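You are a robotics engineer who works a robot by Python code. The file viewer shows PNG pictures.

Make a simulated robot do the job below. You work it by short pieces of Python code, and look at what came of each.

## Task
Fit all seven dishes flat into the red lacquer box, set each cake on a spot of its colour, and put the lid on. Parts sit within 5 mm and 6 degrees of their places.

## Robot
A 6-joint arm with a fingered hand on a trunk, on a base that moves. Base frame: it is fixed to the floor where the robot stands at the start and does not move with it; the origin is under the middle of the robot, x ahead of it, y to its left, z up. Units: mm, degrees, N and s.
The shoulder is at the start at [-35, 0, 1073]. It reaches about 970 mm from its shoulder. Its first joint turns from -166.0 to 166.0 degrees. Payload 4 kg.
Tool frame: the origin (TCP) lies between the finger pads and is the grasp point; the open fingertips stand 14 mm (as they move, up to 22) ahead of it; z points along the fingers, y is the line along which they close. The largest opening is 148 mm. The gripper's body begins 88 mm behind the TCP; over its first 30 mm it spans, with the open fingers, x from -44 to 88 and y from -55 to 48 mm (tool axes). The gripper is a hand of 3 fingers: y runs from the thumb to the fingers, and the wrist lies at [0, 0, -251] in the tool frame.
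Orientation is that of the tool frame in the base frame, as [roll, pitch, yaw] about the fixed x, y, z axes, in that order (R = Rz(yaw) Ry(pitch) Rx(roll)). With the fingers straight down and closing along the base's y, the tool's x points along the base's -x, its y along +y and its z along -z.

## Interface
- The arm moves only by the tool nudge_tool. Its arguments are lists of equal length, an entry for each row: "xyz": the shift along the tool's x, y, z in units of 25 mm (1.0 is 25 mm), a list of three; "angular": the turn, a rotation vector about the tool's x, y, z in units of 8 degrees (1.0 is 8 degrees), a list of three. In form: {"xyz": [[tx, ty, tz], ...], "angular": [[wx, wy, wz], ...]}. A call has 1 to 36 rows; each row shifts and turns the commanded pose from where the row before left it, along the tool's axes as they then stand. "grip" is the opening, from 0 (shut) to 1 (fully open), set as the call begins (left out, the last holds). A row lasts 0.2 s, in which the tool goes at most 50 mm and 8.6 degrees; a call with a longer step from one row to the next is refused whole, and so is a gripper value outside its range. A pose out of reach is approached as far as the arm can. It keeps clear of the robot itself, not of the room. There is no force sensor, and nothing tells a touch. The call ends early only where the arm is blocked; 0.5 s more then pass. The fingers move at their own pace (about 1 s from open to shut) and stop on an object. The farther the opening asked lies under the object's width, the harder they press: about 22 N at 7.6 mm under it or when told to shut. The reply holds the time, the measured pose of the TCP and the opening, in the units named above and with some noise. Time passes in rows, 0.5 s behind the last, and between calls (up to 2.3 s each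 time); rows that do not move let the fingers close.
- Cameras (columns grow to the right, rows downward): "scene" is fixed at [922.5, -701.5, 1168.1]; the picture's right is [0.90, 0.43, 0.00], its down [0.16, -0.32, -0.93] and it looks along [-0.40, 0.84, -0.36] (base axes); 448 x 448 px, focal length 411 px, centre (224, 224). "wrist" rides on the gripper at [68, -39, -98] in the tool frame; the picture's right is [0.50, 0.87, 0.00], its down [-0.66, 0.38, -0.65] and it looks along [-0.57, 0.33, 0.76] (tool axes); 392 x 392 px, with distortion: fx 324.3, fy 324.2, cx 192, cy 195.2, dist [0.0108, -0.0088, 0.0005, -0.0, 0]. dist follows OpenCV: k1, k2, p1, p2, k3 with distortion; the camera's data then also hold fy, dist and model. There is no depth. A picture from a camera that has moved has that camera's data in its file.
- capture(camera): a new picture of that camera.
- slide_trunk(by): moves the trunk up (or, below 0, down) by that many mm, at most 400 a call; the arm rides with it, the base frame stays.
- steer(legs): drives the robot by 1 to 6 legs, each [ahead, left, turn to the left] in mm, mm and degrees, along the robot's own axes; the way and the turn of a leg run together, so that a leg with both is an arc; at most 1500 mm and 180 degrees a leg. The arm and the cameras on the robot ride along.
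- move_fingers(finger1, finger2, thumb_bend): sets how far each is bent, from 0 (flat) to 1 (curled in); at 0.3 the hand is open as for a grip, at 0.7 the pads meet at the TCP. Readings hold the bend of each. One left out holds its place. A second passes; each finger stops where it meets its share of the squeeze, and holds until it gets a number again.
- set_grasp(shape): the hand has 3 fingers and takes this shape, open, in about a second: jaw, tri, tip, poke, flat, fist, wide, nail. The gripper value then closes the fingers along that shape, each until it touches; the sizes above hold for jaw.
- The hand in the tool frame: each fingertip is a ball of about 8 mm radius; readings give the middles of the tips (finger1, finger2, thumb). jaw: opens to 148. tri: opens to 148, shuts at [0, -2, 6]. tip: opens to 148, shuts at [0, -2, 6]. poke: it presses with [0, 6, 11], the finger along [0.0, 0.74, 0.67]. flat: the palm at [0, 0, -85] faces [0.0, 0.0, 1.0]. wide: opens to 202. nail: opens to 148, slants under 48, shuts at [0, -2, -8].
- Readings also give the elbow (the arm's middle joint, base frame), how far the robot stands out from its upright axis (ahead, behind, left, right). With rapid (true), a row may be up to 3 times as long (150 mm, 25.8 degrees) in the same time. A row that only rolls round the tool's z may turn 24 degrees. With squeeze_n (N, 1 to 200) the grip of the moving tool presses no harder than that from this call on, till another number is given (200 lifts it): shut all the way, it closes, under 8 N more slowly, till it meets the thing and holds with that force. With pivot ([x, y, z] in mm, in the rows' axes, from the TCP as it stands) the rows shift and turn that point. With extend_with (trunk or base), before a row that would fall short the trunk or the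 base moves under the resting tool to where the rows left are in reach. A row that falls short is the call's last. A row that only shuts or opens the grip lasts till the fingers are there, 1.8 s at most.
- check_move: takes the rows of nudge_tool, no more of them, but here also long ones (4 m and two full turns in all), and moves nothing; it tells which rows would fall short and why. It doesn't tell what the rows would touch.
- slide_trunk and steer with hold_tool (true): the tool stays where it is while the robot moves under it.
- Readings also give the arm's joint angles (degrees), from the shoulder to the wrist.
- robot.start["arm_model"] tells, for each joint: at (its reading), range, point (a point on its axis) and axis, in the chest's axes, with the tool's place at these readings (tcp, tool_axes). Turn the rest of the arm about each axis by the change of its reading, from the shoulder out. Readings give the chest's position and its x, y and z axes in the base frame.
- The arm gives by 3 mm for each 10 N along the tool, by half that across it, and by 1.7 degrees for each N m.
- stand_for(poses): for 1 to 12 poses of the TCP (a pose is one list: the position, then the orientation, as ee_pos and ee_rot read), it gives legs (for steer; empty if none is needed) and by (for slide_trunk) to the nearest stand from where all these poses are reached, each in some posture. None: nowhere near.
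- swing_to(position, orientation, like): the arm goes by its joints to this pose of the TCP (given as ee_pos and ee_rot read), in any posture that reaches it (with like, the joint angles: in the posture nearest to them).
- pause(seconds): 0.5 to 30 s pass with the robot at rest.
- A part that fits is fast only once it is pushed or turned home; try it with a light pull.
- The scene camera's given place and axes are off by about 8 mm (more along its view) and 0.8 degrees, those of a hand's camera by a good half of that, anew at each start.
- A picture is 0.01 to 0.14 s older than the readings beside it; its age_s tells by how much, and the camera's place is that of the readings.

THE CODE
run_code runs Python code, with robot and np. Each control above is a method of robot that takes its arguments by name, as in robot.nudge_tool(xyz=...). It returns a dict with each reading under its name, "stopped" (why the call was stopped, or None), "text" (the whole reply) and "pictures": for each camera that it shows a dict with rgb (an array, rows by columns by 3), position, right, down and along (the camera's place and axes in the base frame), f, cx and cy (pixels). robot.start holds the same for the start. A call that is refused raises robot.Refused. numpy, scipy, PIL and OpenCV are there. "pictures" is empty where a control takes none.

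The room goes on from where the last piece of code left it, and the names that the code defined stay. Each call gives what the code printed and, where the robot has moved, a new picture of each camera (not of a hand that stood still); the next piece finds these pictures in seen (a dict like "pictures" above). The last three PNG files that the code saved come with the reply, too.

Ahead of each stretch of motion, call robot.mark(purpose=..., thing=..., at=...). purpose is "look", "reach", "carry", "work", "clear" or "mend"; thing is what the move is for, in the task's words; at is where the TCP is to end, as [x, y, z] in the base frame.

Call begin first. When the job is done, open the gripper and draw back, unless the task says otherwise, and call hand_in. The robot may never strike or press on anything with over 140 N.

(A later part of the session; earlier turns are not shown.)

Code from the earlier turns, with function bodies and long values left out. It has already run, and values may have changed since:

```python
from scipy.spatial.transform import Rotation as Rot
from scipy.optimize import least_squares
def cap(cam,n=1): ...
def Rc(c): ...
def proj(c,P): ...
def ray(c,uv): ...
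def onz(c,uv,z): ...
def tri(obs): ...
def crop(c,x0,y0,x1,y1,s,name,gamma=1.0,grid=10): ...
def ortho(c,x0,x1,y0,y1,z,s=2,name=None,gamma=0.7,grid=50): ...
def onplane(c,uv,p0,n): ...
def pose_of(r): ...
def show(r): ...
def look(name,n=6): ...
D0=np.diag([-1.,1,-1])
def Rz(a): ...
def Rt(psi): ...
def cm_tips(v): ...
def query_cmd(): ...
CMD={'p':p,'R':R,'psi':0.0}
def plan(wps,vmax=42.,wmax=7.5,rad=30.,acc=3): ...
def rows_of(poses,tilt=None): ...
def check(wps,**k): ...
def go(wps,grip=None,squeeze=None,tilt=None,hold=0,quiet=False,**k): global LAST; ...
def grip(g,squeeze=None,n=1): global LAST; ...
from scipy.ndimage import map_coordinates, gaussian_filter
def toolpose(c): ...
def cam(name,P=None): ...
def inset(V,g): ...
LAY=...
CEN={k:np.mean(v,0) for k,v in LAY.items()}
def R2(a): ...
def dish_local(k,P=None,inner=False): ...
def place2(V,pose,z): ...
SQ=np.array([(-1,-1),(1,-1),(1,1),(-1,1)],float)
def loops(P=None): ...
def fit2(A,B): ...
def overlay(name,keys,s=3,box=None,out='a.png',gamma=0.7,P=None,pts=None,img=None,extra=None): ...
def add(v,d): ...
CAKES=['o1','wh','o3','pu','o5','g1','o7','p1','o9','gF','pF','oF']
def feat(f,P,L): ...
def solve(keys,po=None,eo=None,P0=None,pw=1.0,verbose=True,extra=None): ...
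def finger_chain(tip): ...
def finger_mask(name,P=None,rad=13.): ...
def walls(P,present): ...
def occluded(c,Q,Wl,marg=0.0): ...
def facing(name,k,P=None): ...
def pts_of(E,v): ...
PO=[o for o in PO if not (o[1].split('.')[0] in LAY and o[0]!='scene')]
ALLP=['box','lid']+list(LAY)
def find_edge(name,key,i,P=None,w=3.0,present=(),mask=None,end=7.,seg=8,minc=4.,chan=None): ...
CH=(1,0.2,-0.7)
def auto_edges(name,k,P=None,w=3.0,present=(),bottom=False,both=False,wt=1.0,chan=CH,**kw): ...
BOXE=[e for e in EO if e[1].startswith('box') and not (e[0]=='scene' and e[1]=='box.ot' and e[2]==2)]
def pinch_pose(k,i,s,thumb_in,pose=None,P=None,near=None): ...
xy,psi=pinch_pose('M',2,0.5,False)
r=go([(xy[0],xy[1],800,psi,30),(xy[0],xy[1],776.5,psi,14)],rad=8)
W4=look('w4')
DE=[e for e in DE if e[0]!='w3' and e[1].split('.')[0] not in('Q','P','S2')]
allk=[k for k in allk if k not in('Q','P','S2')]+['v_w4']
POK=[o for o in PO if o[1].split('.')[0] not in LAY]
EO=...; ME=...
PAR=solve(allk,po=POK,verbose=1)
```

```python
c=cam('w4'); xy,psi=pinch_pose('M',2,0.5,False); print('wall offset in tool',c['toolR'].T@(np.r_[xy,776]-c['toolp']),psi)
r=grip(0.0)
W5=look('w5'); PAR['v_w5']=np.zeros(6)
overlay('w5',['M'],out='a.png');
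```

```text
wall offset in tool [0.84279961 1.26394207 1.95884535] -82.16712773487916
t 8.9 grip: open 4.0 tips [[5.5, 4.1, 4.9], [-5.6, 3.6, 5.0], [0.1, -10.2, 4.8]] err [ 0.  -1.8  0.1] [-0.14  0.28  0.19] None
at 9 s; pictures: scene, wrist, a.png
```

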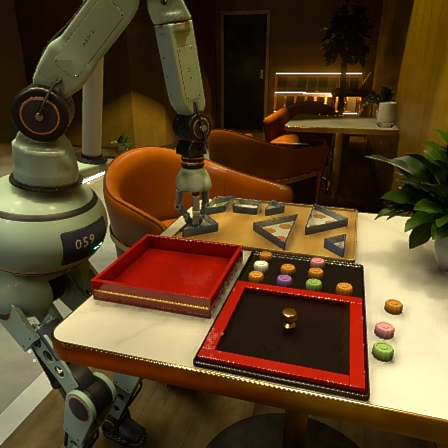

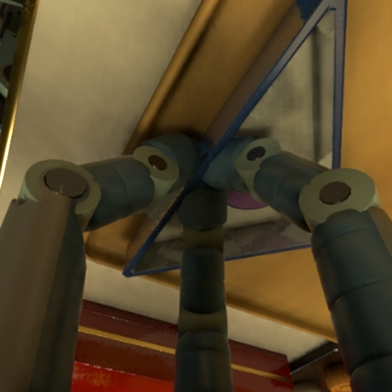

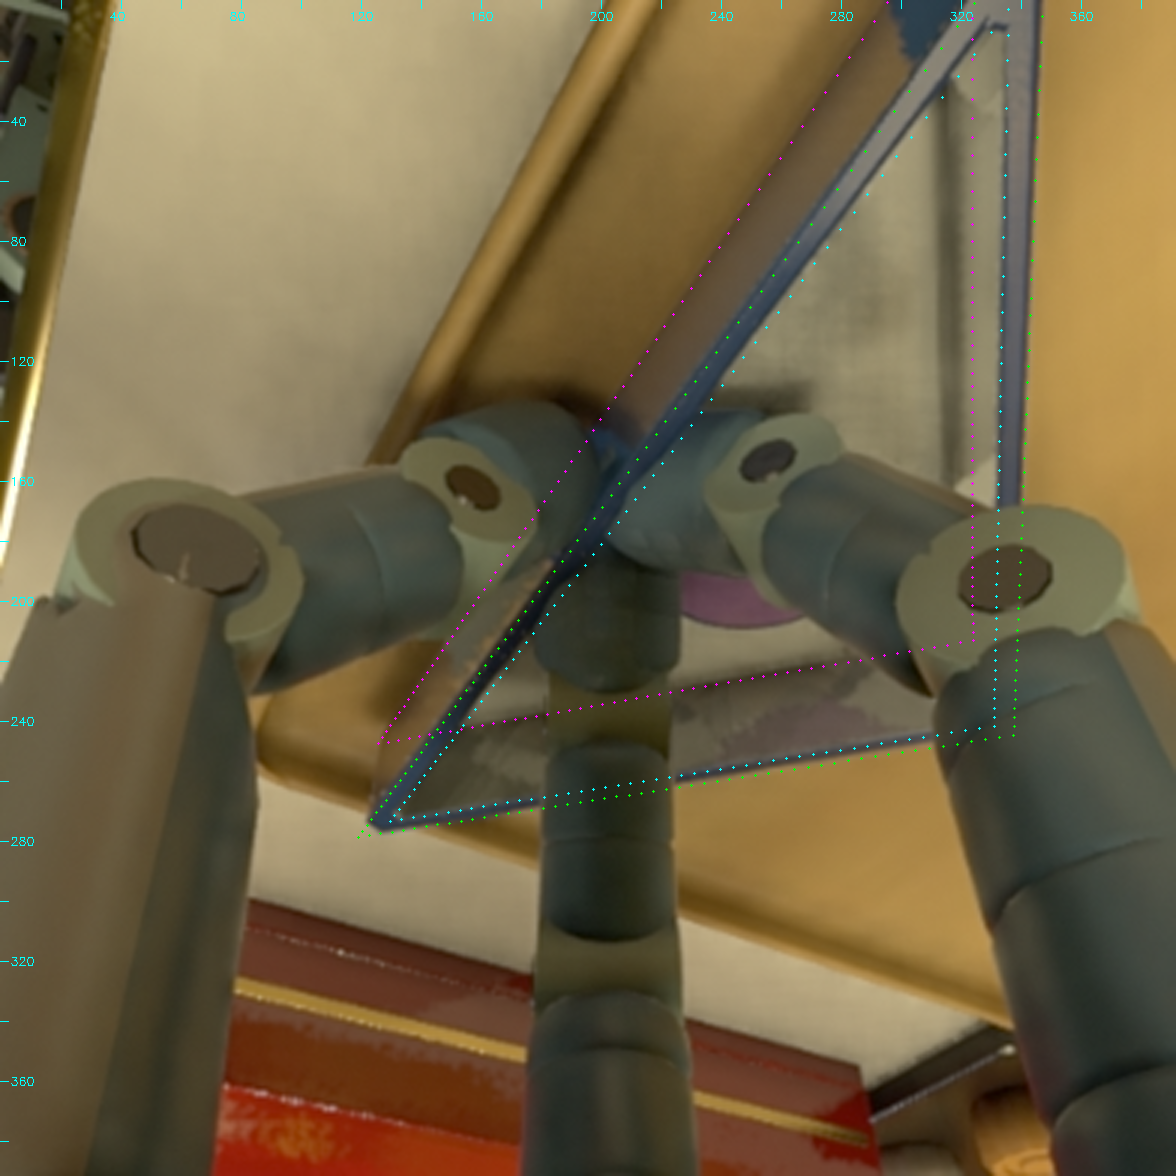

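```python
def loops(P=None):
    P=P or PAR; L={}; b=P['boxd']
    L['box.ot']=place2(SQ*b[1],P['box'],b[0]); L['box.it']=place2(SQ*b[2],P['box'],b[0]); L['box.if']=place2(SQ*b[2],P['box'],b[3]); L['box.ob']=place2(SQ*b[1],P['box'],b[4])
    l=P['lidd']; L['lid.ot']=place2(SQ*l[1],P['lid'],l[0]); L['lid.it']=place2(SQ*l[2],P['lid'],l[0])
    for k in LAY:
        if k in P:
            q=P[k]; z=q[3] if len(q)>3 else P['dd'][0]; o=dish_local(k,P); i=dish_local(k,P,True)
            R=Rz(q[2]) if len(q)<6 else Rot.from_rotvec(np.radians([q[4],q[5],0])).as_matrix()@Rz(q[2])
            f=lambda V,h:np.c_[V,np.full(len(V),h)]@R.T+[q[0],q[1],z]
            L[k+'.ot']=f(o,0); L[k+'.it']=f(i,0); L[k+'.ob']=f(o,-P['dd'][1])
    return L
def T_of(q,P=None):
    P=P or PAR; z=q[3] if len(q)>3 else P['dd'][0]
    R=Rz(q[2]) if len(q)<6 else Rot.from_rotvec(np.radians([q[4],q[5],0])).as_matrix()@Rz(q[2])
    return np.array([q[0],q[1],z]),R
def q_of(p,R):
    n=R[:,2]; ax=np.cross([0,0,1],n); s=np.linalg.norm(ax); rv=ax/(s+1e-12)*np.arcsin(s)
    Y=Rot.from_rotvec(rv).as_matrix().T@R
    return np.r_[p[0],p[1],np.degrees(np.arctan2(Y[1,0],Y[0,0])),p[2],np.degrees(rv[:2])]
def eres(P,E):
    L=loops(P); r=[]; C={}
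    for v,k,i,uv,w in E:
        if v not in C: C[v]=cam(v,P)
        c=C[v]; V=L[k]; n=np.cross(V[i]-c['position'],V[(i+1)%len(V)]-c['position']); n/=np.linalg.norm(n)
        r.append(ray(c,uv)@n*c['f']*w)
    return r
def erep(P,E): return [(e[0],e[1],e[2],len(r),round(float(np.median(r/e[4])),1),round(float(np.std(r/e[4])),1)) for e,r in zip(E,eres(P,E))]
def fit_flat(views,k,present=(),ws=(6,2.5),sig=(3,3,3),extraE=(),verbose=True,bottom=False):
    q0=PAR[k].copy()
    for w in ws:
        E=sum([auto_edges(v,k,w=w,present=present,end=9,bottom=bottom) for v in views],[])+list(extraE)
        def f(x):
            P=dict(PAR); P[k]=np.r_[x,q0[3:]]; return np.concatenate(eres(P,E)+[(x-q0[:3])/np.array(sig)*0.3])
        s=least_squares(f,PAR[k][:3],loss='cauchy',f_scale=0.8); PAR[k]=np.r_[s.x,q0[3:]]
    if verbose: print(k,PAR[k].round(2),'moved',(PAR[k]-q0)[:3].round(2),erep(PAR,E))
    return E
HELD={}
def set_held(view,k):
    c=cam(view); p,R=T_of(PAR[k]); HELD.update(k=k,p=c['toolR'].T@(p-c['toolp']),R=c['toolR'].T@R)
    print('held at',HELD['p'].round(2))
def fit_held(view,present=(),ws=(6,2.5),piv=(0,-3,5),sig=(.3,.3,.4,3,1.5,.7)):
    k=HELD['k']; c=cam(view); piv=np.array(piv,float)
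    def rel(x):
        dR=Rot.from_rotvec(np.radians(x[3:])).as_matrix(); return piv+dR@(HELD['p']-piv)+x[:3],dR@HELD['R']
    def q(x):
        p,R=rel(x); return q_of(c['toolp']+c['toolR']@p,c['toolR']@R)
    x=np.zeros(6); PAR[k]=q(x)
    for w in ws:
        E=auto_edges(view,k,w=w,present=present,end=9)
        def f(x):
            P=dict(PAR); P[k]=q(x); return np.concatenate([r*0.5 for r in eres(P,E)]+[x/np.array(sig)*0.3])
        x=least_squares(f,x,loss='cauchy',f_scale=0.8).x; PAR[k]=q(x)
    print('slip',x.round(2),'pose',PAR[k].round(2),erep(PAR,E))
    HELD['p'],HELD['R']=rel(x); return E
def incenter(k):
    V=np.array(LAY[k])
    if len(V)==4: return V.mean(0)
    w=np.array([np.linalg.norm(V[(i+1)%3]-V[(i+2)%3]) for i in range(3)]); return w@V/w.sum()
def target(k,off=(0,0),SB=None):
    S=PAR['dd'][2]; SB=SB or 2*PAR['boxd'][2]
    loc=CEN[k]*S+incenter(k)*(SB-S)+np.array(off)
    return np.r_[PAR['box'][:2]+R2(PAR['box'][2])@loc,PAR['box'][2]]
def tool_for(q,dz):
    """tool xyz,psi (upright tool) that puts the held dish at q with its foot dz over the box floor"""
    ztop=PAR['boxd'][3]+PAR['dd'][1]+dz
    Rd=D0@HELD['R']; psi=q[2]-np.degrees(np.arctan2(Rd[1,0],Rd[0,0])); 
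    psi=(psi+260)%360-260
    if psi>85: psi-=360
    return np.r_[np.r_[q[:2],ztop]-Rt(psi)@HELD['p'],psi]
def inbox(k):
    q=PAR[k]; t=target(k); d=R2(-PAR['box'][2])@(q[:2]-t[:2]); return np.r_[d,(q[2]-t[2]+180)%360-180].round(2)
EW={'M':[e for e in ME if len(e[3])]}; M_board=PAR['M'].copy()
E=fit_flat(['w5'],'M'); set_held('w5','M')
w=tool_for(target('M',(-5,5)),42); print(w)
robot.mark(purpose='carry',thing='medium triangle dish',at=list(tool_for(target('M'),0)[:3]))
p=CMD['p']
r=go([(p[0],p[1],832,CMD['psi'],25),(w[0],w[1],w[2]+12,w[3],40),tuple(w)+(20,)],rad=25)
W6=look('w6'); PAR['v_w6']=np.zeros(6)
E=fit_held('w6')
overlay('w6',['M','box'],out='a.png',pts=pts_of(E,'w6'));
```

```text
M [421.31 210.24  52.91] moved [-0.63  0.4   0.07] [('w5', 'M.ot', 0, 11, -0.4, 0.5), ('w5', 'M.ot', 1, 19, -0.1, 0.1), ('w5', 'M.it', 2, 23, -0.1, 0.2)]
held at [ 1.12 20.41 -0.54]
[ 559.9636558   -97.58229917  818.92898889 -126.13716944]
t 11.9 rows 13 stopped None pos [558.4 -98.  818.5] err [-1.6 -0.4 -0.4] rot err [ 0.02 -0.14 -0.16] open 4.0 q [12.9, 24.9, 0.0, 118.9, 4.8, 26.7, 19.0]
slip [ 0.15  0.43 -0.35  1.9  -0.83 -0.08] pose [ 576.89 -107.47    9.06  817.13    0.29    1.76] [('w6', 'M.ot', 0, 10, 0.0, 0.1), ('w6', 'M.ot', 1, 20, -0.0, 0.1), ('w6', 'M.it', 2, 19, 0.1, 0.4)]
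at 12 s; pictures: scene, wrist, a.png
```

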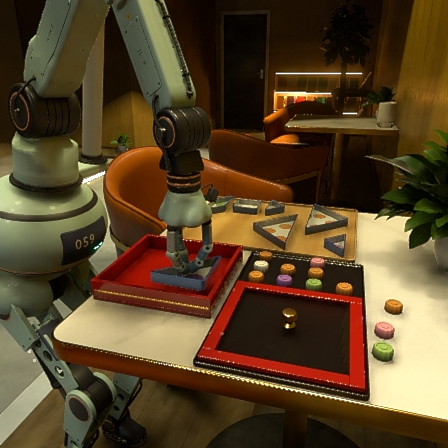

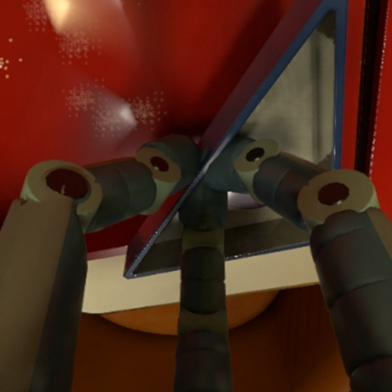

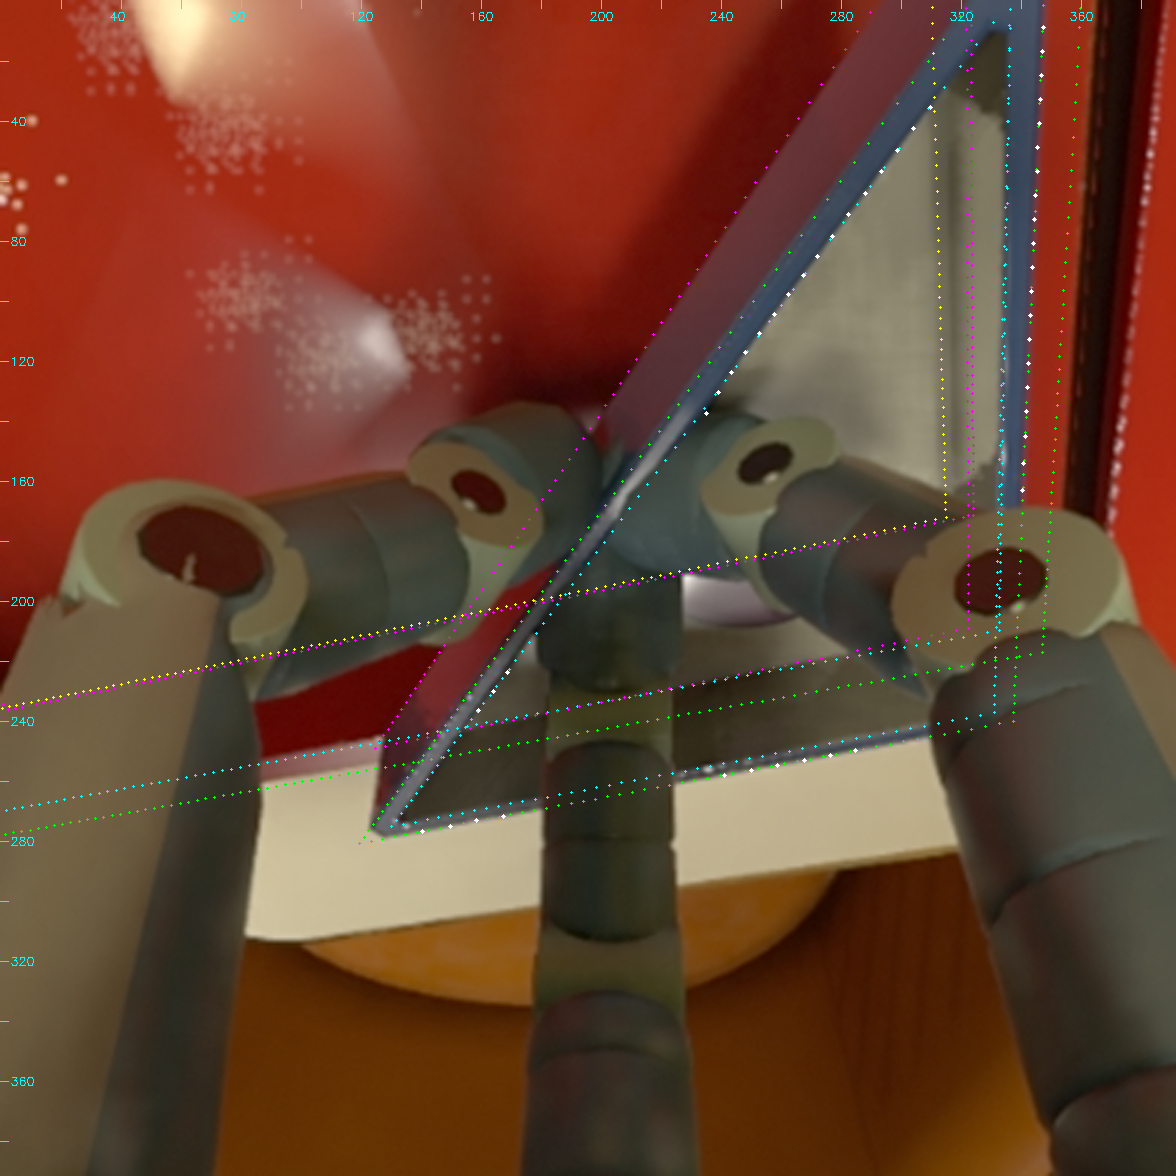

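```python
def box_edges(v,lst,present=('box',),w=4,wt=0.6):
    m=finger_mask(v); E=[]
    for key,i in lst:
        uv=find_edge(v,key,i,w=w,present=present,mask=m,end=3,seg=6)
        if len(uv)>1: E.append((v,key,i,uv,wt))
    return E
def recal(verbose=True):
    global PAR
    P0=dict(PAR); 
    for k in BOARD: P0[k]=BOARD[k].copy()
    keys=['wc','sc','box','boxd','lid','lidd','dd']+sorted(set(e[1].split('.')[0] for e in CALE)&set(LAY))+CAKES+['knob']+sorted(set('v_'+e[0] for e in CALE if e[0]!='scene'))
    P=solve(keys,po=POK,eo=CALE,P0=P0,verbose=0)
    for k in BOARD:
        BOARD[k]=P[k].copy()
        if k in MOVED: P[k]=PAR[k]
    PAR=P
    if verbose:
        for k in ('wc','box','boxd','dd'): print(k,PAR[k].round(2))
        print({k:PAR[k].round(2).tolist() for k in keys if k.startswith('v_')})
BOARD={k:PAR[k].copy() for k in LAY}; BOARD['M']=M_board; MOVED={'M'}
CALE=BOXE+DE+EW['M']
E6=box_edges('w6',[('box.ot',1),('box.ot',0),('box.it',0)],present=['box','M'],w=5); print(erep(PAR,E6))
CALE+=E6; recal(); print(erep(PAR,E6))
PAR['M']=BOARD['M'].copy(); E=fit_flat(['w5'],'M'); set_held('w5','M'); E=fit_held('w6'); print('in box',inbox('M'))
overlay('w6',['M','box'],out='a.png',pts=pts_of(E+E6,'w6'));
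```

```text
[('w6', 'box.ot', 1, 26, 3.3, 0.2), ('w6', 'box.ot', 0, 2, -1.6, 0.0), ('w6', 'box.it', 0, 2, -1.5, 0.2)]
wc [-2.55 -3.4  -0.2   0.24 -0.31 -0.39]
box [498.97 -51.6    9.24]
boxd [790.51 118.06 110.5  757.44 749.71]
dd [776.25  20.63 215.13   0.06   2.89]
{'v_w0': [0.17, -0.09, 0.13, -0.03, -0.05, -0.02], 'v_w1': [-0.62, 1.22, 0.14, -0.2, -0.14, -0.06], 'v_w2': [-0.14, -0.13, -0.29, 0.03, 0.03, -0.02], 'v_w3': [-0.13, 0.45, -0.49, 0.02, -0.0, 0.11], 'v_w4': [0.29, -0.01, 0.5, 0.0, -0.03, -0.01], 'v_w6': [-0.14, -0.2, 0.12, -0.01, 0.01, 0.0]}
[('w6', 'box.ot', 1, 26, 0.0, 0.1), ('w6', 'box.ot', 0, 2, -0.3, 0.0), ('w6', 'box.it', 0, 2, -0.0, 0.1)]
M [421.71 209.1   52.99] moved [-0.83  0.26  0.04] [('w5', 'M.ot', 0, 12, -0.8, 0.6), ('w5', 'M.ot', 1, 19, -0.1, 0.1), ('w5', 'M.it', 2, 23, -0.1, 0.2)]
held at [-0.06 20.66 -1.02]
slip [ 0.13  0.42 -0.31  1.99 -0.71 -0.14] pose [ 576.27 -108.77    9.2   817.66    0.43    1.76] [('w6', 'M.ot', 0, 11, 0.0, 0.1), ('w6', 'M.ot', 1, 19, -0.0, 0.1), ('w6', 'M.it', 2, 19, 0.0, 0.3)]
in box [-6.67  4.94 -0.04]
at 12 s; pictures: a.png
```

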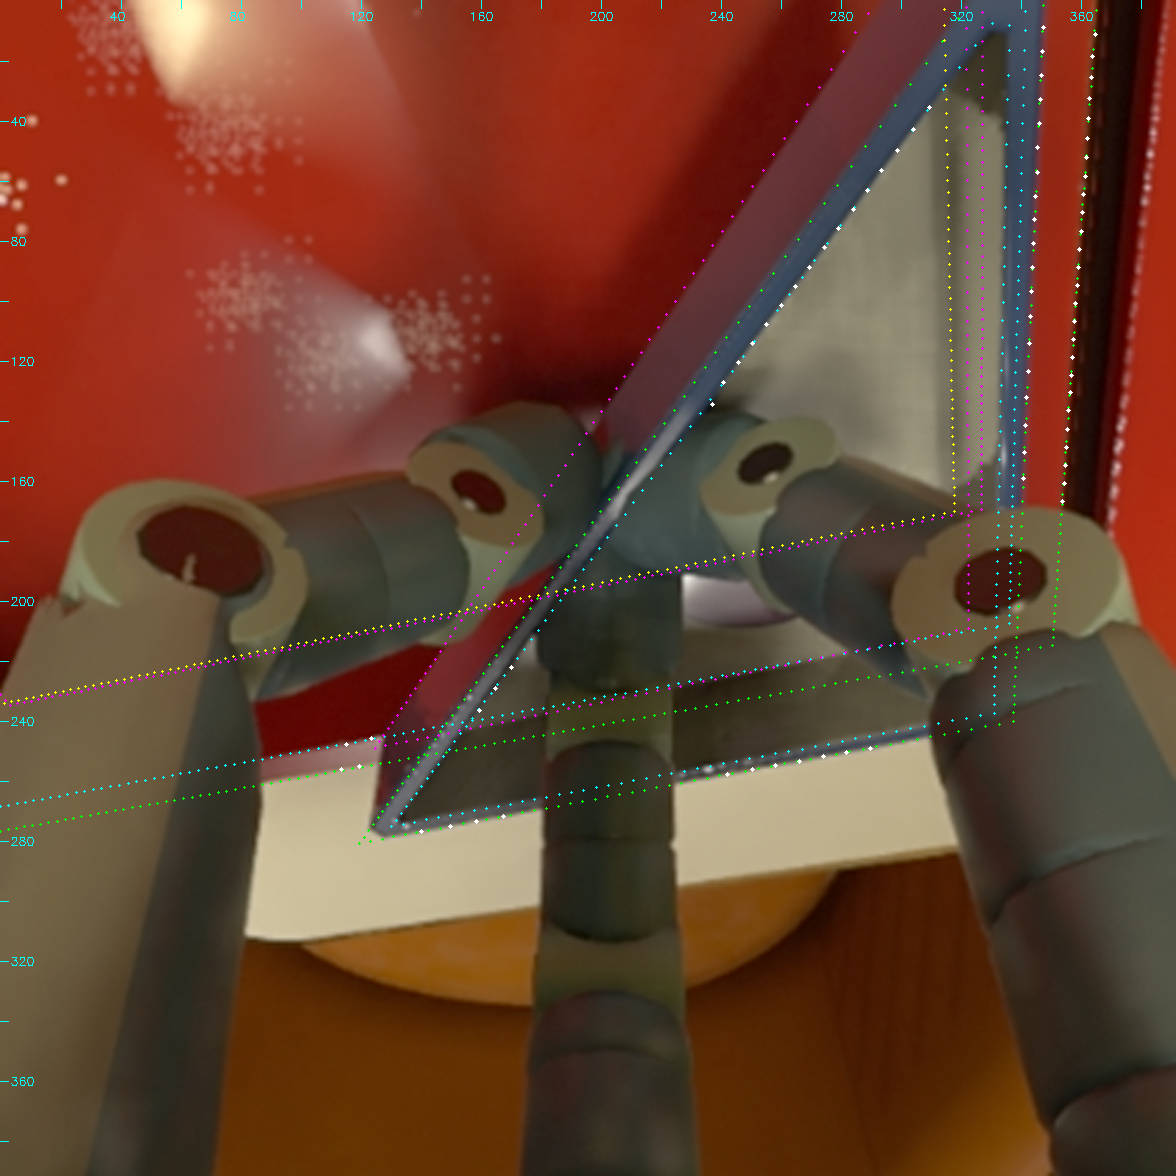

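```python
w=tool_for(target('M',(-2.5,2.5)),3); print(w)
r=go([tuple(w)+(14,)])
W7=look('w7'); PAR['v_w7']=np.zeros(6)
E=fit_held('w7'); print('in box',inbox('M'))
E7=box_edges('w7',[('box.ot',1),('box.ot',0),('box.it',0),('box.it',1)],present=['box','M'],w=4); print(erep(PAR,E7))
overlay('w7',['M','box'],out='a.png',pts=pts_of(E+E7,'w7'));
```

```text
[ 563.50897673  -98.08056543  780.56688261 -126.27681572]
t 13.4 rows 5 stopped None pos [562.2 -99.5 781.4] err [-1.3 -1.4  0.8] rot err [-0.04 -0.22  0.08] open 4.0 q [12.8, 30.2, 0.0, 117.7, 5.4, 22.6, 18.4]
slip [ 0.15  0.08 -0.2  -0.25 -1.15  0.27] pose [ 580.29 -110.14    8.97  782.51   -0.6     2.21] [('w7', 'M.ot', 0, 2, 0.1, 0.1), ('w7', 'M.ot', 1, 20, -0.0, 0.1), ('w7', 'M.it', 2, 23, 0.1, 0.3)]
in box [-2.92  2.94 -0.27]
[('w7', 'box.ot', 0, 19, 0.5, 0.1), ('w7', 'box.it', 0, 19, 0.3, 0.2), ('w7', 'box.it', 1, 22, -0.3, 0.1)]
at 13 s; pictures: scene, wrist, a.png
```

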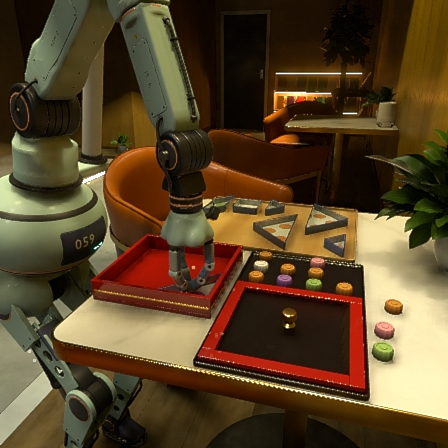

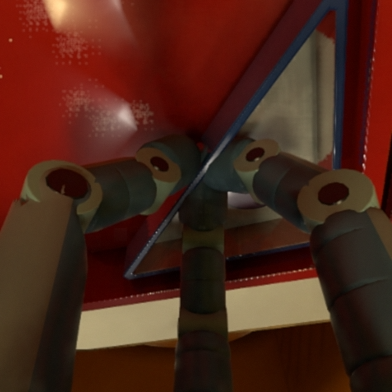

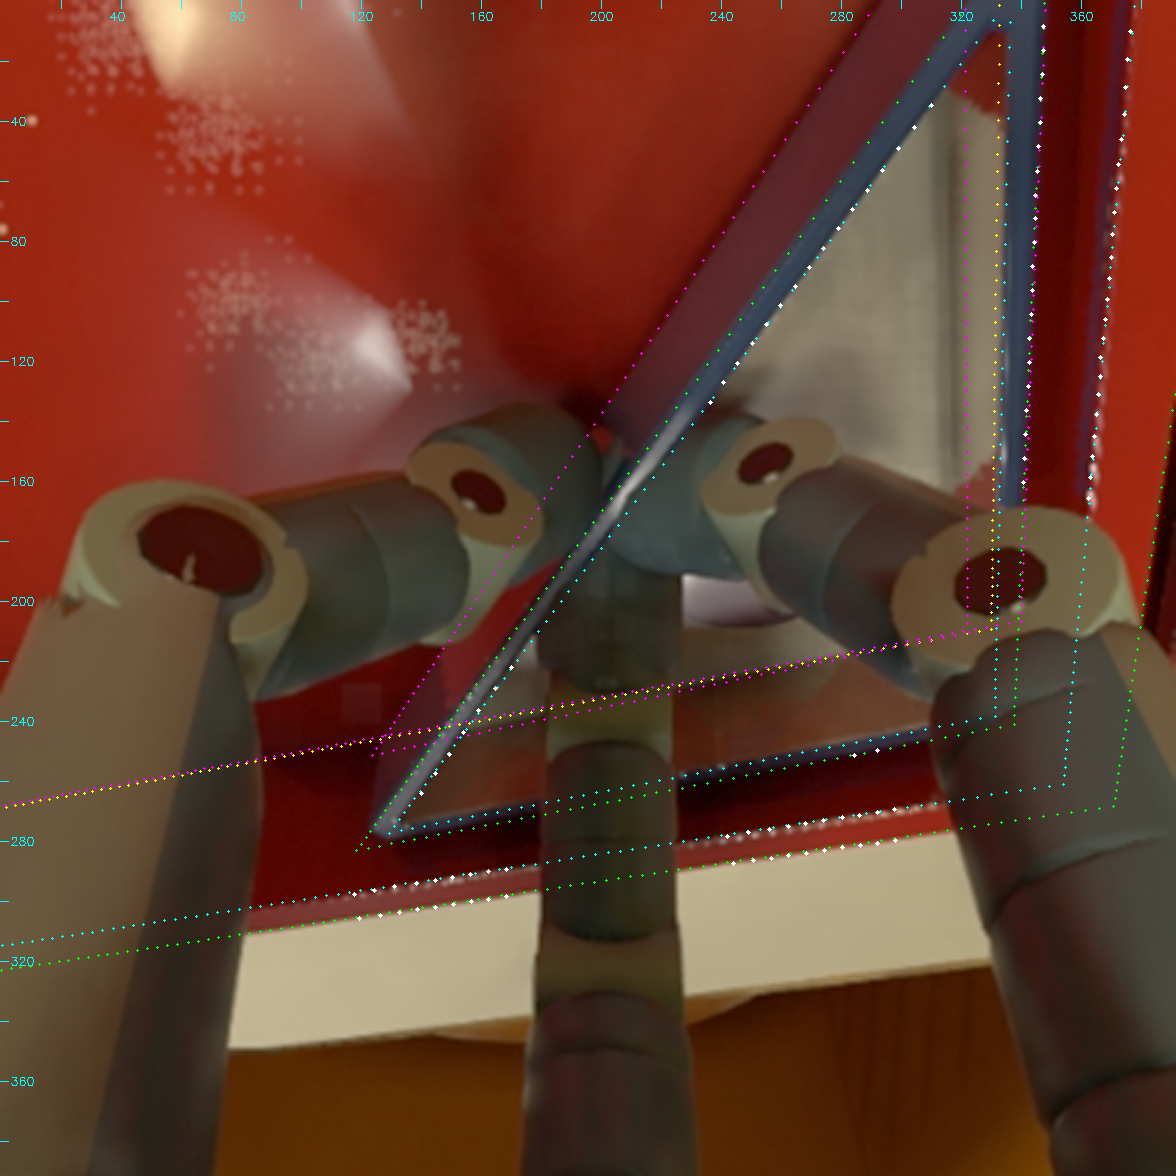

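```python
CALE+=E7; recal(False); 
def correct(k,off=(0,0),dz=-0.5,view=None):
    """next commanded waypoint so the held dish goes to its target"""
    q=PAR[k]; t=target(k,off); dth=(t[2]-q[2]+180)%360-180; c=cam(view)
    arm=c['toolp'][:2]-q[:2]; new=t[:2]+R2(dth)@arm; d=new-c['toolp'][:2]
    ddz=PAR['boxd'][3]+PAR['dd'][1]+dz-q[3]
    print('correction',d.round(2),round(ddz,2),round(dth,2))
    return (CMD['p'][0]+d[0],CMD['p'][1]+d[1],CMD['p'][2]+ddz,CMD['psi']+dth)
E=fit_held('w7',ws=(2.5,))
w=correct('M',view='w7',dz=-0.3)
r=go([(w[0],w[1],w[2]+2,w[3],4),w+(3,)],rad=1,acc=2)
W8=look('w8'); PAR['v_w8']=np.zeros(6)
E=fit_held('w8'); print('in box',inbox('M'),'foot',PAR['M'][3]-PAR['dd'][1]-PAR['boxd'][3])
E8=box_edges('w8',[('box.ot',1),('box.ot',0),('box.it',0),('box.it',1)],present=['box','M'],w=4); print(erep(PAR,E8))
overlay('w8',['M','box'],out='a.png',pts=pts_of(E+E8,'w8'));
```

```text
slip [ 0.15 -0.07 -0.02  0.08 -0.36  0.13] pose [ 580.37 -109.93    8.84  782.38   -0.83    2.49] [('w7', 'M.ot', 0, 2, 0.0, 0.1), ('w7', 'M.ot', 1, 20, -0.0, 0.1), ('w7', 'M.it', 2, 23, 0.1, 0.3)]
correction [ 3.09 -2.74] -4.57 0.41
t 14.2 rows 3 stopped None pos [ 566.  -103.8  777.8] err [-0.6 -3.   1.8] rot err [-0.04 -0.22  0.17] open 4.3 q [13.1, 31.1, 0.0, 116.7, 5.6, 22.6, 17.4]
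slip [ 0.03 -0.01  0.03 -1.54  0.94  0.17] pose [ 583.52 -112.02    9.19  779.29   -1.05    0.76] [('w8', 'M.ot', 0, 10, 0.0, 0.6), ('w8', 'M.ot', 1, 18, 0.0, 0.1), ('w8', 'M.it', 2, 24, 0.0, 0.3)]
in box [ 0.07  0.52 -0.06] foot 1.1747005408362838
[('w8', 'box.ot', 1, 2, 0.1, 0.0), ('w8', 'box.ot', 0, 18, -0.0, 0.1), ('w8', 'box.it', 0, 19, -0.2, 0.2), ('w8', 'box.it', 1, 19, -0.2, 0.6)]
at 14 s; pictures: scene, wrist, a.png
```

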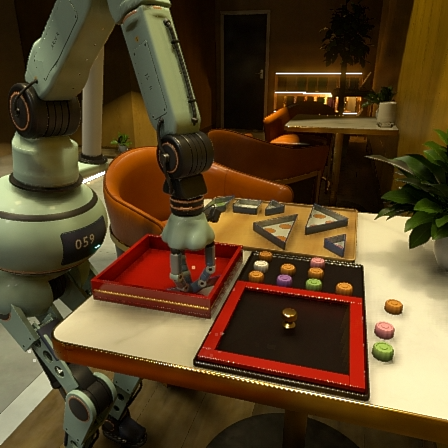

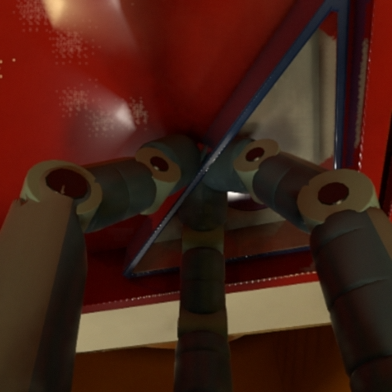

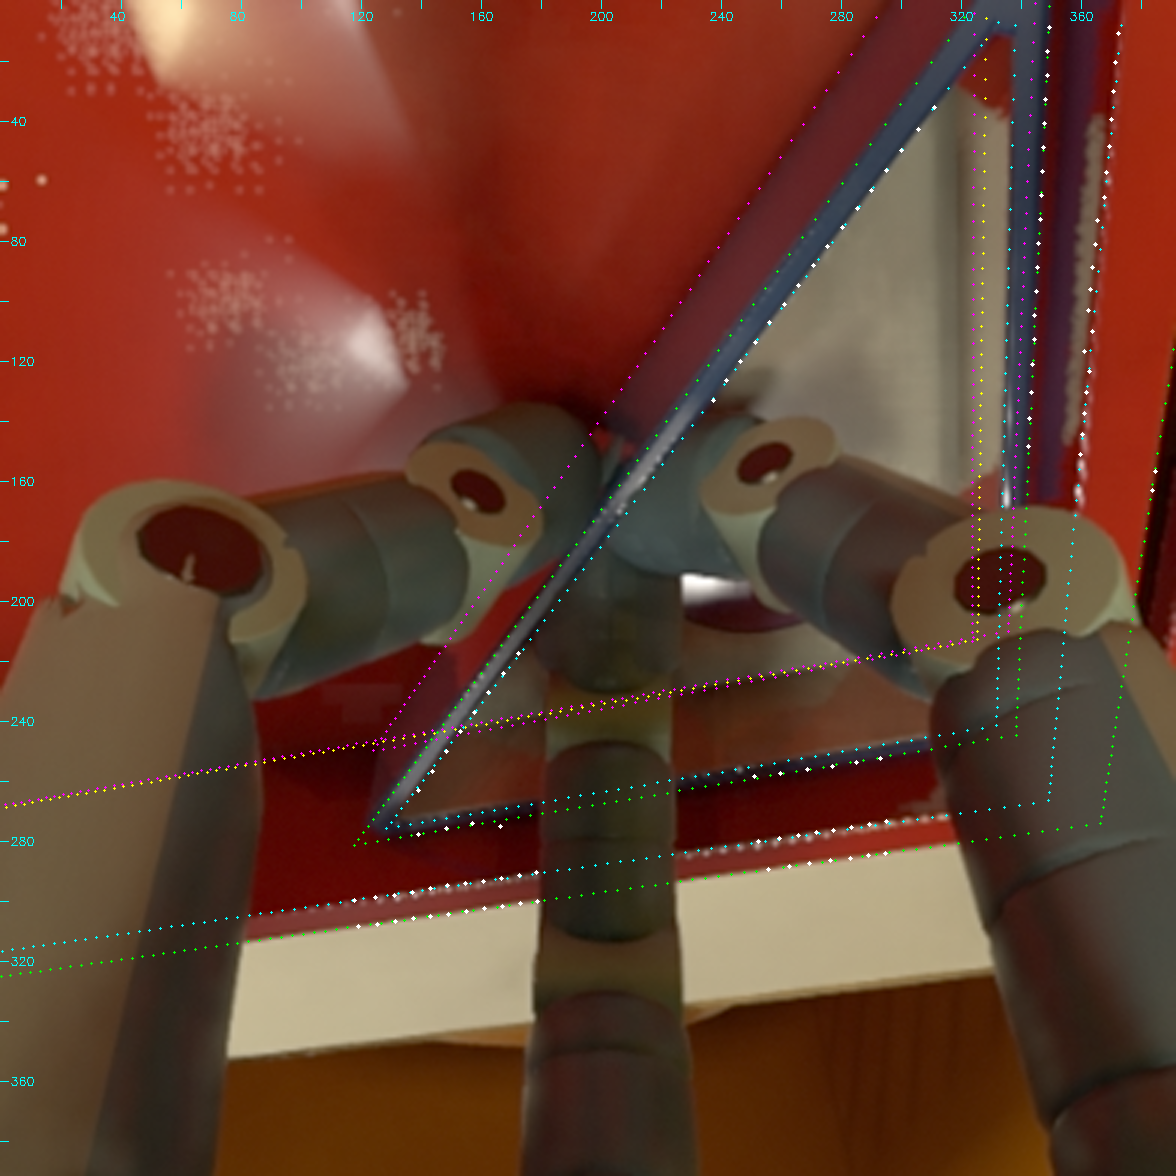

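```python
robot.mark(purpose='clear',thing='medium triangle dish',at=[CMD['p'][0],CMD['p'][1],830])
r=grip(0.2)
W9=look('w9'); PAR['v_w9']=np.zeros(6)
PAR['M']=PAR['M'][:4].copy(); PAR['M'][3]=PAR['boxd'][3]+PAR['dd'][1]
E=fit_flat(['w9'],'M',ws=(5,2.5)); print('in box',inbox('M'))
E9=box_edges('w9',[('box.ot',1),('box.ot',0),('box.it',0),('box.it',1)],present=['box','M'],w=4); print(erep(PAR,E9))
overlay('w9',['M','box'],out='a.png',pts=pts_of(E+E9,'w9'));
```

```text
t 15.4 grip: open 29.5 tips [[19.4, 10.6, 6.2], [-18.1, 10.9, 5.7], [-0.2, -22.6, 5.4]] err [-0.9 -2.1 -0. ] [-0.12 -0.16  0.17] None
M [ 583.13 -112.78    9.63  778.11] moved [-0.39 -0.77  0.45] [('w9', 'M.ot', 0, 10, 2.1, 0.3), ('w9', 'M.ot', 1, 15, 0.1, 0.2), ('w9', 'M.it', 2, 23, 0.1, 0.3)]
in box [-0.44 -0.17  0.39]
[('w9', 'box.ot', 0, 25, 0.0, 0.1), ('w9', 'box.it', 0, 25, -0.1, 0.3), ('w9', 'box.it', 1, 15, -2.5, 0.2)]
at 15 s; pictures: scene, wrist, a.png
```

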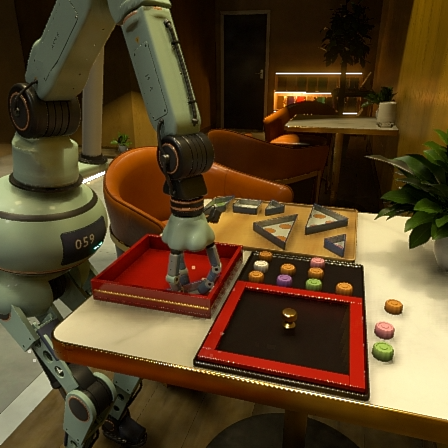

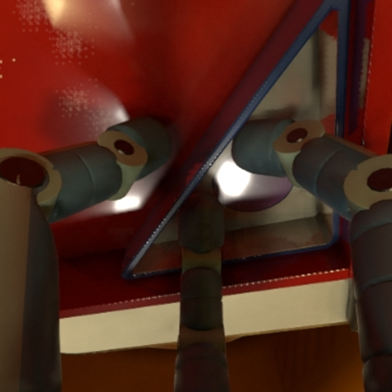

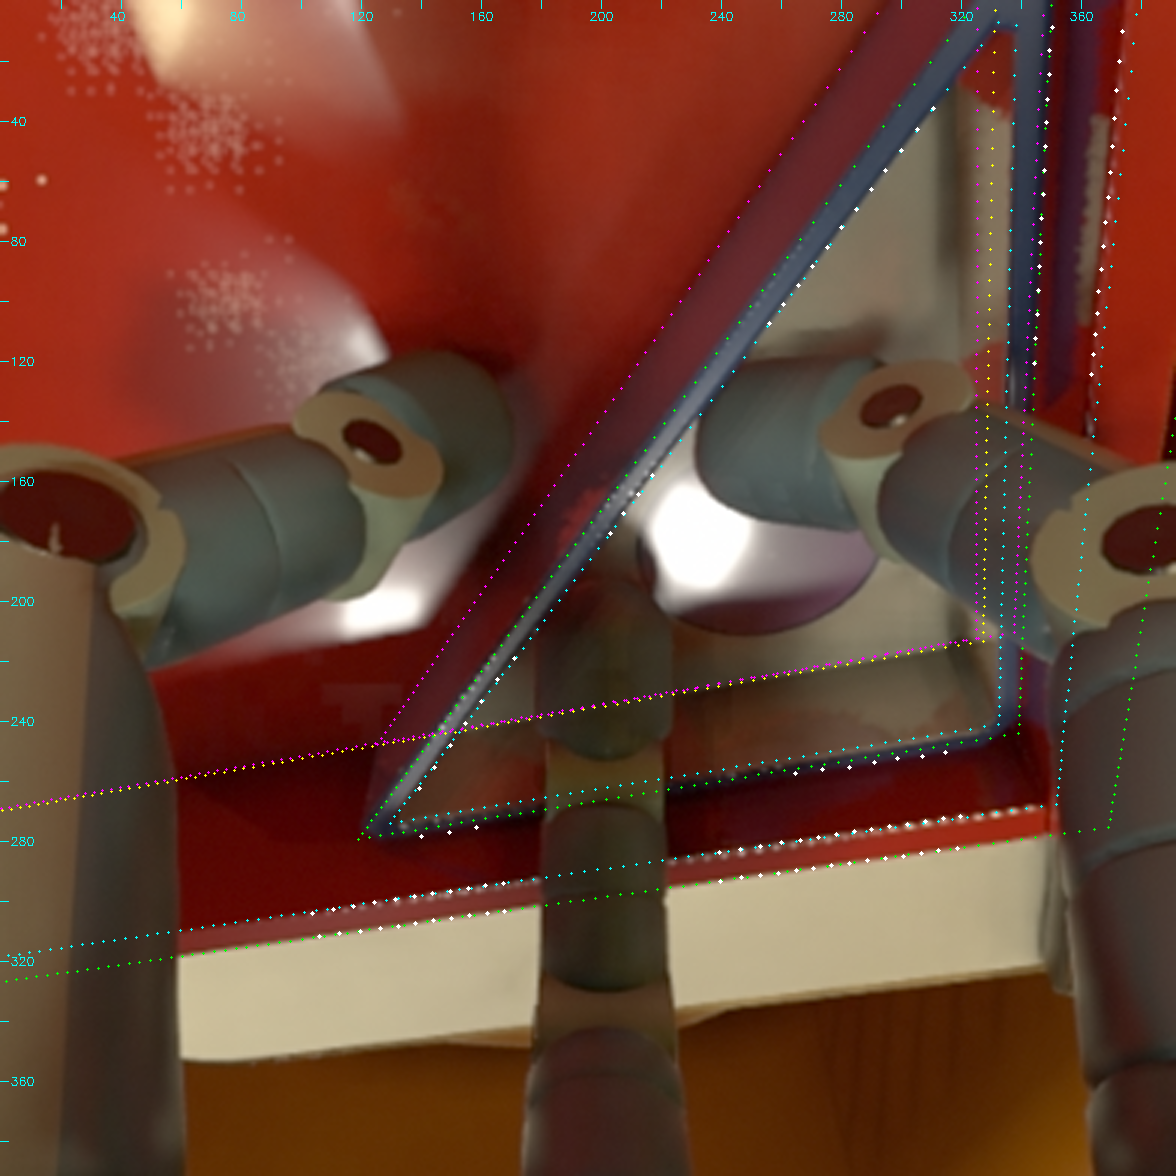

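```python
def refine_view(v,E,sig=(.6,.6,.6,.09,.09,.09)):
    def f(x):
        P=dict(PAR); P['v_'+v]=x; return np.concatenate([r/np.sqrt(max(1,len(r)/6)) for r in eres(P,E)]+[x/np.array(sig)*0.3])
    if E: PAR['v_'+v]=least_squares(f,np.zeros(6),loss='cauchy',f_scale=0.8).x
    print('view',PAR['v_'+v].round(2),erep(PAR,E))
refine_view('w9',E9); E=fit_flat(['w9'],'M',ws=(3,)); print('in box',inbox('M'))
VSIG=np.array([.6,.6,.6,.08,.08,.08]); CALE+=E8
NV=[10]
def snap():
    n='w%d'%NV[0]; NV[0]+=1; look(n); PAR['v_'+n]=np.zeros(6); print('view',n); return n
xy,psi=pinch_pose('P',3,0.28,False,near=-80); print(xy,psi)
robot.mark(purpose='reach',thing='parallelogram dish',at=[xy[0],xy[1],776])
p=CMD['p']
r=go([(p[0],p[1],835,CMD['psi'],25),(xy[0],xy[1],845,psi,44)],rad=35,grip=0.22)
v=snap(); overlay(v,['P','Q'],out='a.png');
```

```text
view [ 0.76  0.18  0.09  0.02 -0.02 -0.03] [('w9', 'box.ot', 0, 25, 0.1, 0.1), ('w9', 'box.it', 0, 25, -0.0, 0.2), ('w9', 'box.it', 1, 15, 0.0, 0.1)]
M [ 583.87 -112.76    9.64  778.11] moved [0.73 0.03 0.  ] [('w9', 'M.ot', 0, 10, 2.0, 0.3), ('w9', 'M.ot', 1, 6, 0.3, 0.1), ('w9', 'M.it', 2, 23, 0.1, 0.3)]
in box [ 0.29 -0.27  0.39]
[369.67641139 377.77021881] -82.0
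t 19.0 rows 16 stopped None pos [371.1 377.7 842.8] err [ 1.4 -0.1 -2.2] rot err [-0.09 -0.11 -0.2 ] open 32.9 q [-59.3, 27.2, 0.0, 116.5, -15.8, 32.3, 64.2]
view w10
at 19 s; pictures: scene, wrist, a.png
```

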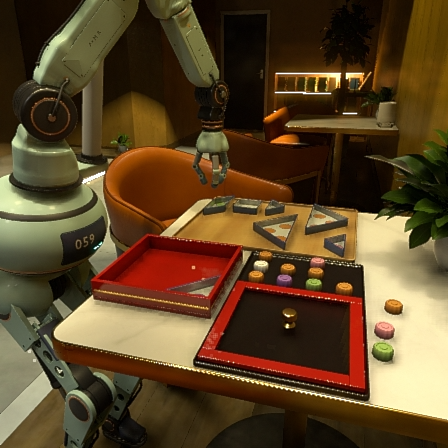

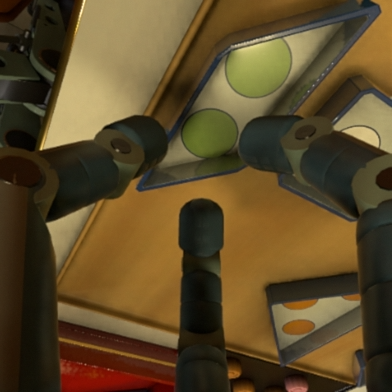

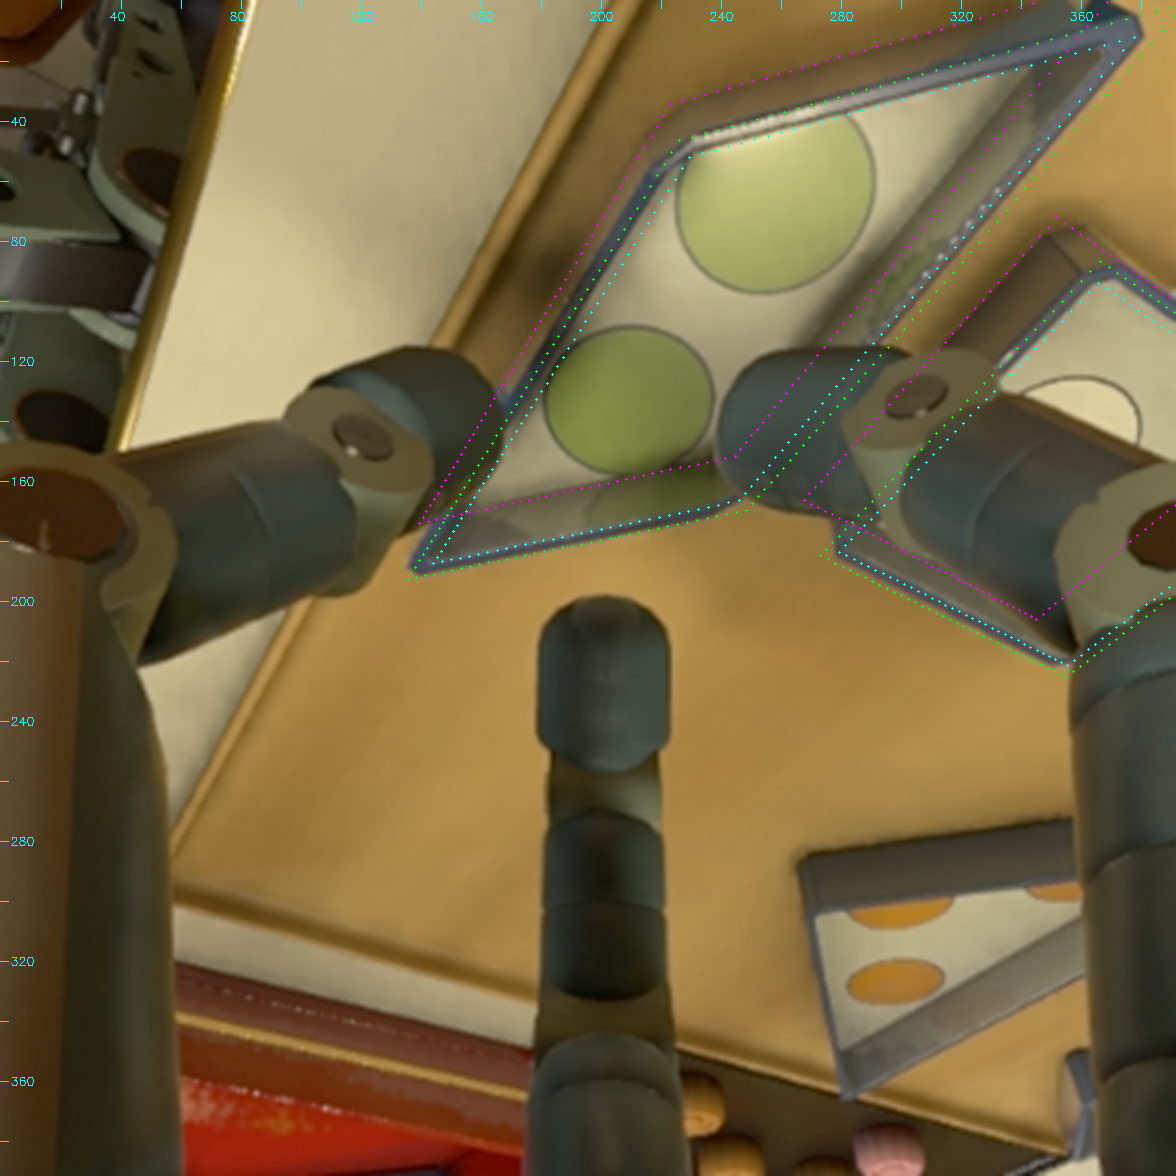

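```python
PRES=['box','lid']+list(LAY)
E=fit_flat([v],'P',present=PRES,ws=(7,4)); EQ=fit_flat([v],'Q',present=PRES,ws=(6,4)); BOARD['P']=PAR['P'].copy(); BOARD['Q']=PAR['Q'].copy()
EL=auto_edges(v,'L1',w=4,present=PRES,bottom=True); print(erep(PAR,EL))
Eb=box_edges(v,[('box.ob',2),('box.ot',2)],w=3)
base=list(CALE); CALE=base+E+EQ+EL+Eb; recal()
E=auto_edges(v,'P',w=2.5,present=PRES,end=9); EQ=auto_edges(v,'Q',w=2.5,present=PRES,end=9); EL=auto_edges(v,'L1',w=2.5,present=PRES,bottom=True)
CALE=base+E+EQ+EL+Eb; recal(); print(erep(PAR,E+EQ+EL+Eb)); print(PAR['P'],PAR['Q'])
overlay(v,['P','Q','L1','box'],out='a.png',pts=pts_of(E+EQ+EL+Eb,v));
```

```text
P [389.51 382.41   7.94] moved [-1.49 -1.59 -0.06] [('w10', 'P.ot', 0, 11, 0.1, 0.1), ('w10', 'P.ot', 1, 15, 0.0, 0.0), ('w10', 'P.it', 2, 14, 0.1, 0.1), ('w10', 'P.it', 3, 6, 0.1, 0.1)]
Q [473.5  405.36 143.16] moved [-1.   -0.14 -0.34] [('w10', 'Q.it', 3, 3, 0.0, 0.0)]
[('w10', 'L1.it', 0, 5, 0.7, 0.0), ('w10', 'L1.ob', 0, 7, 1.0, 0.1), ('w10', 'L1.ot', 1, 7, 0.6, 0.1), ('w10', 'L1.ot', 2, 4, -0.3, 0.1)]
wc [-2.33 -3.58 -0.14  0.23 -0.31 -0.44]
box [498.84 -51.5    9.32]
boxd [790.41 118.2  110.46 757.38 749.59]
dd [776.23  20.79 218.02   0.46   2.89]
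{'v_w0': [0.23, -0.08, 0.25, -0.05, -0.07, -0.02], 'v_w1': [-0.44, 1.41, 0.38, -0.23, -0.15, -0.06], 'v_w10': [0.32, -0.01, -0.04, -0.03, -0.0, 0.02], 'v_w2': [-0.2, -0.25, -0.36, 0.04, 0.02, -0.01], 'v_w3': [-0.28, 0.48, -0.43, 0.02, 0.01, 0.1], 'v_w4': [0.1, 0.05, 0.59, 0.02, -0.04, -0.02], 'v_w6': [-0.19, -0.28, 0.18, -0.01, 0.01, 0.0], 'v_w7': [-0.04, 0.07, -0.16, 0.01, -0.0, -0.01], 'v_w8': [0.07, -0.04, -0.01, 0.01, -0.02, -0.02]}
wc [-2.33 -3.58 -0.13  0.23 -0.31 -0.44]
box [498.84 -51.5    9.32]
boxd [790.41 118.2  110.46 757.38 749.59]
dd [776.22  20.79 217.93   0.45   2.89]
{'v_w0': [0.23, -0.08, 0.25, -0.05, -0.07, -0.02], 'v_w1': [-0.44, 1.42, 0.38, -0.23, -0.15, -0.06], 'v_w10': [0.33, -0.01, -0.05, -0.03, -0.0, 0.02], 'v_w2': [-0.2, -0.25, -0.36, 0.04, 0.02, -0.01], 'v_w3': [-0.28, 0.48, -0.42, 0.02, 0.02, 0.1], 'v_w4': [0.1, 0.05, 0.59, 0.02, -0.04, -0.02], 'v_w6': [-0.19, -0.28, 0.18, -0.01, 0.01, 0.0], 'v_w7': [-0.04, 0.07, -0.16, 0.01, -0.0, -0.01], 'v_w8': [0.07, -0.04, -0.01, 0.01, -0.02, -0.02]}
[('w10', 'P.ot', 0, 11, 0.0, 0.1), ('w10', 'P.ot', 1, 15, 0.0, 0.1), ('w10', 'P.it', 2, 14, 0.0, 0.1), ('w10', 'P.it', 3, 8, 0.1, 0.1), ('w10', 'L1.it', 0, 5, -0.0, 0.0), ('w10', 'L1.ob', 0, 7, 0.1, 0.1), ('w10', 'L1.ot', 1, 7, 0.0, 0.1), ('w10', 'L1.ot', 2, 3, 0.1, 0.1), ('w10', 'box.ob', 2, 10, 0.1, 0.0), ('w10', 'box.ot', 2, 7, 0.2, 0.8)]
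[389.6987255  382.46498086   7.90769381] [508.32836732 154.20219038 142.85028502]
at 19 s; pictures: a.png
```

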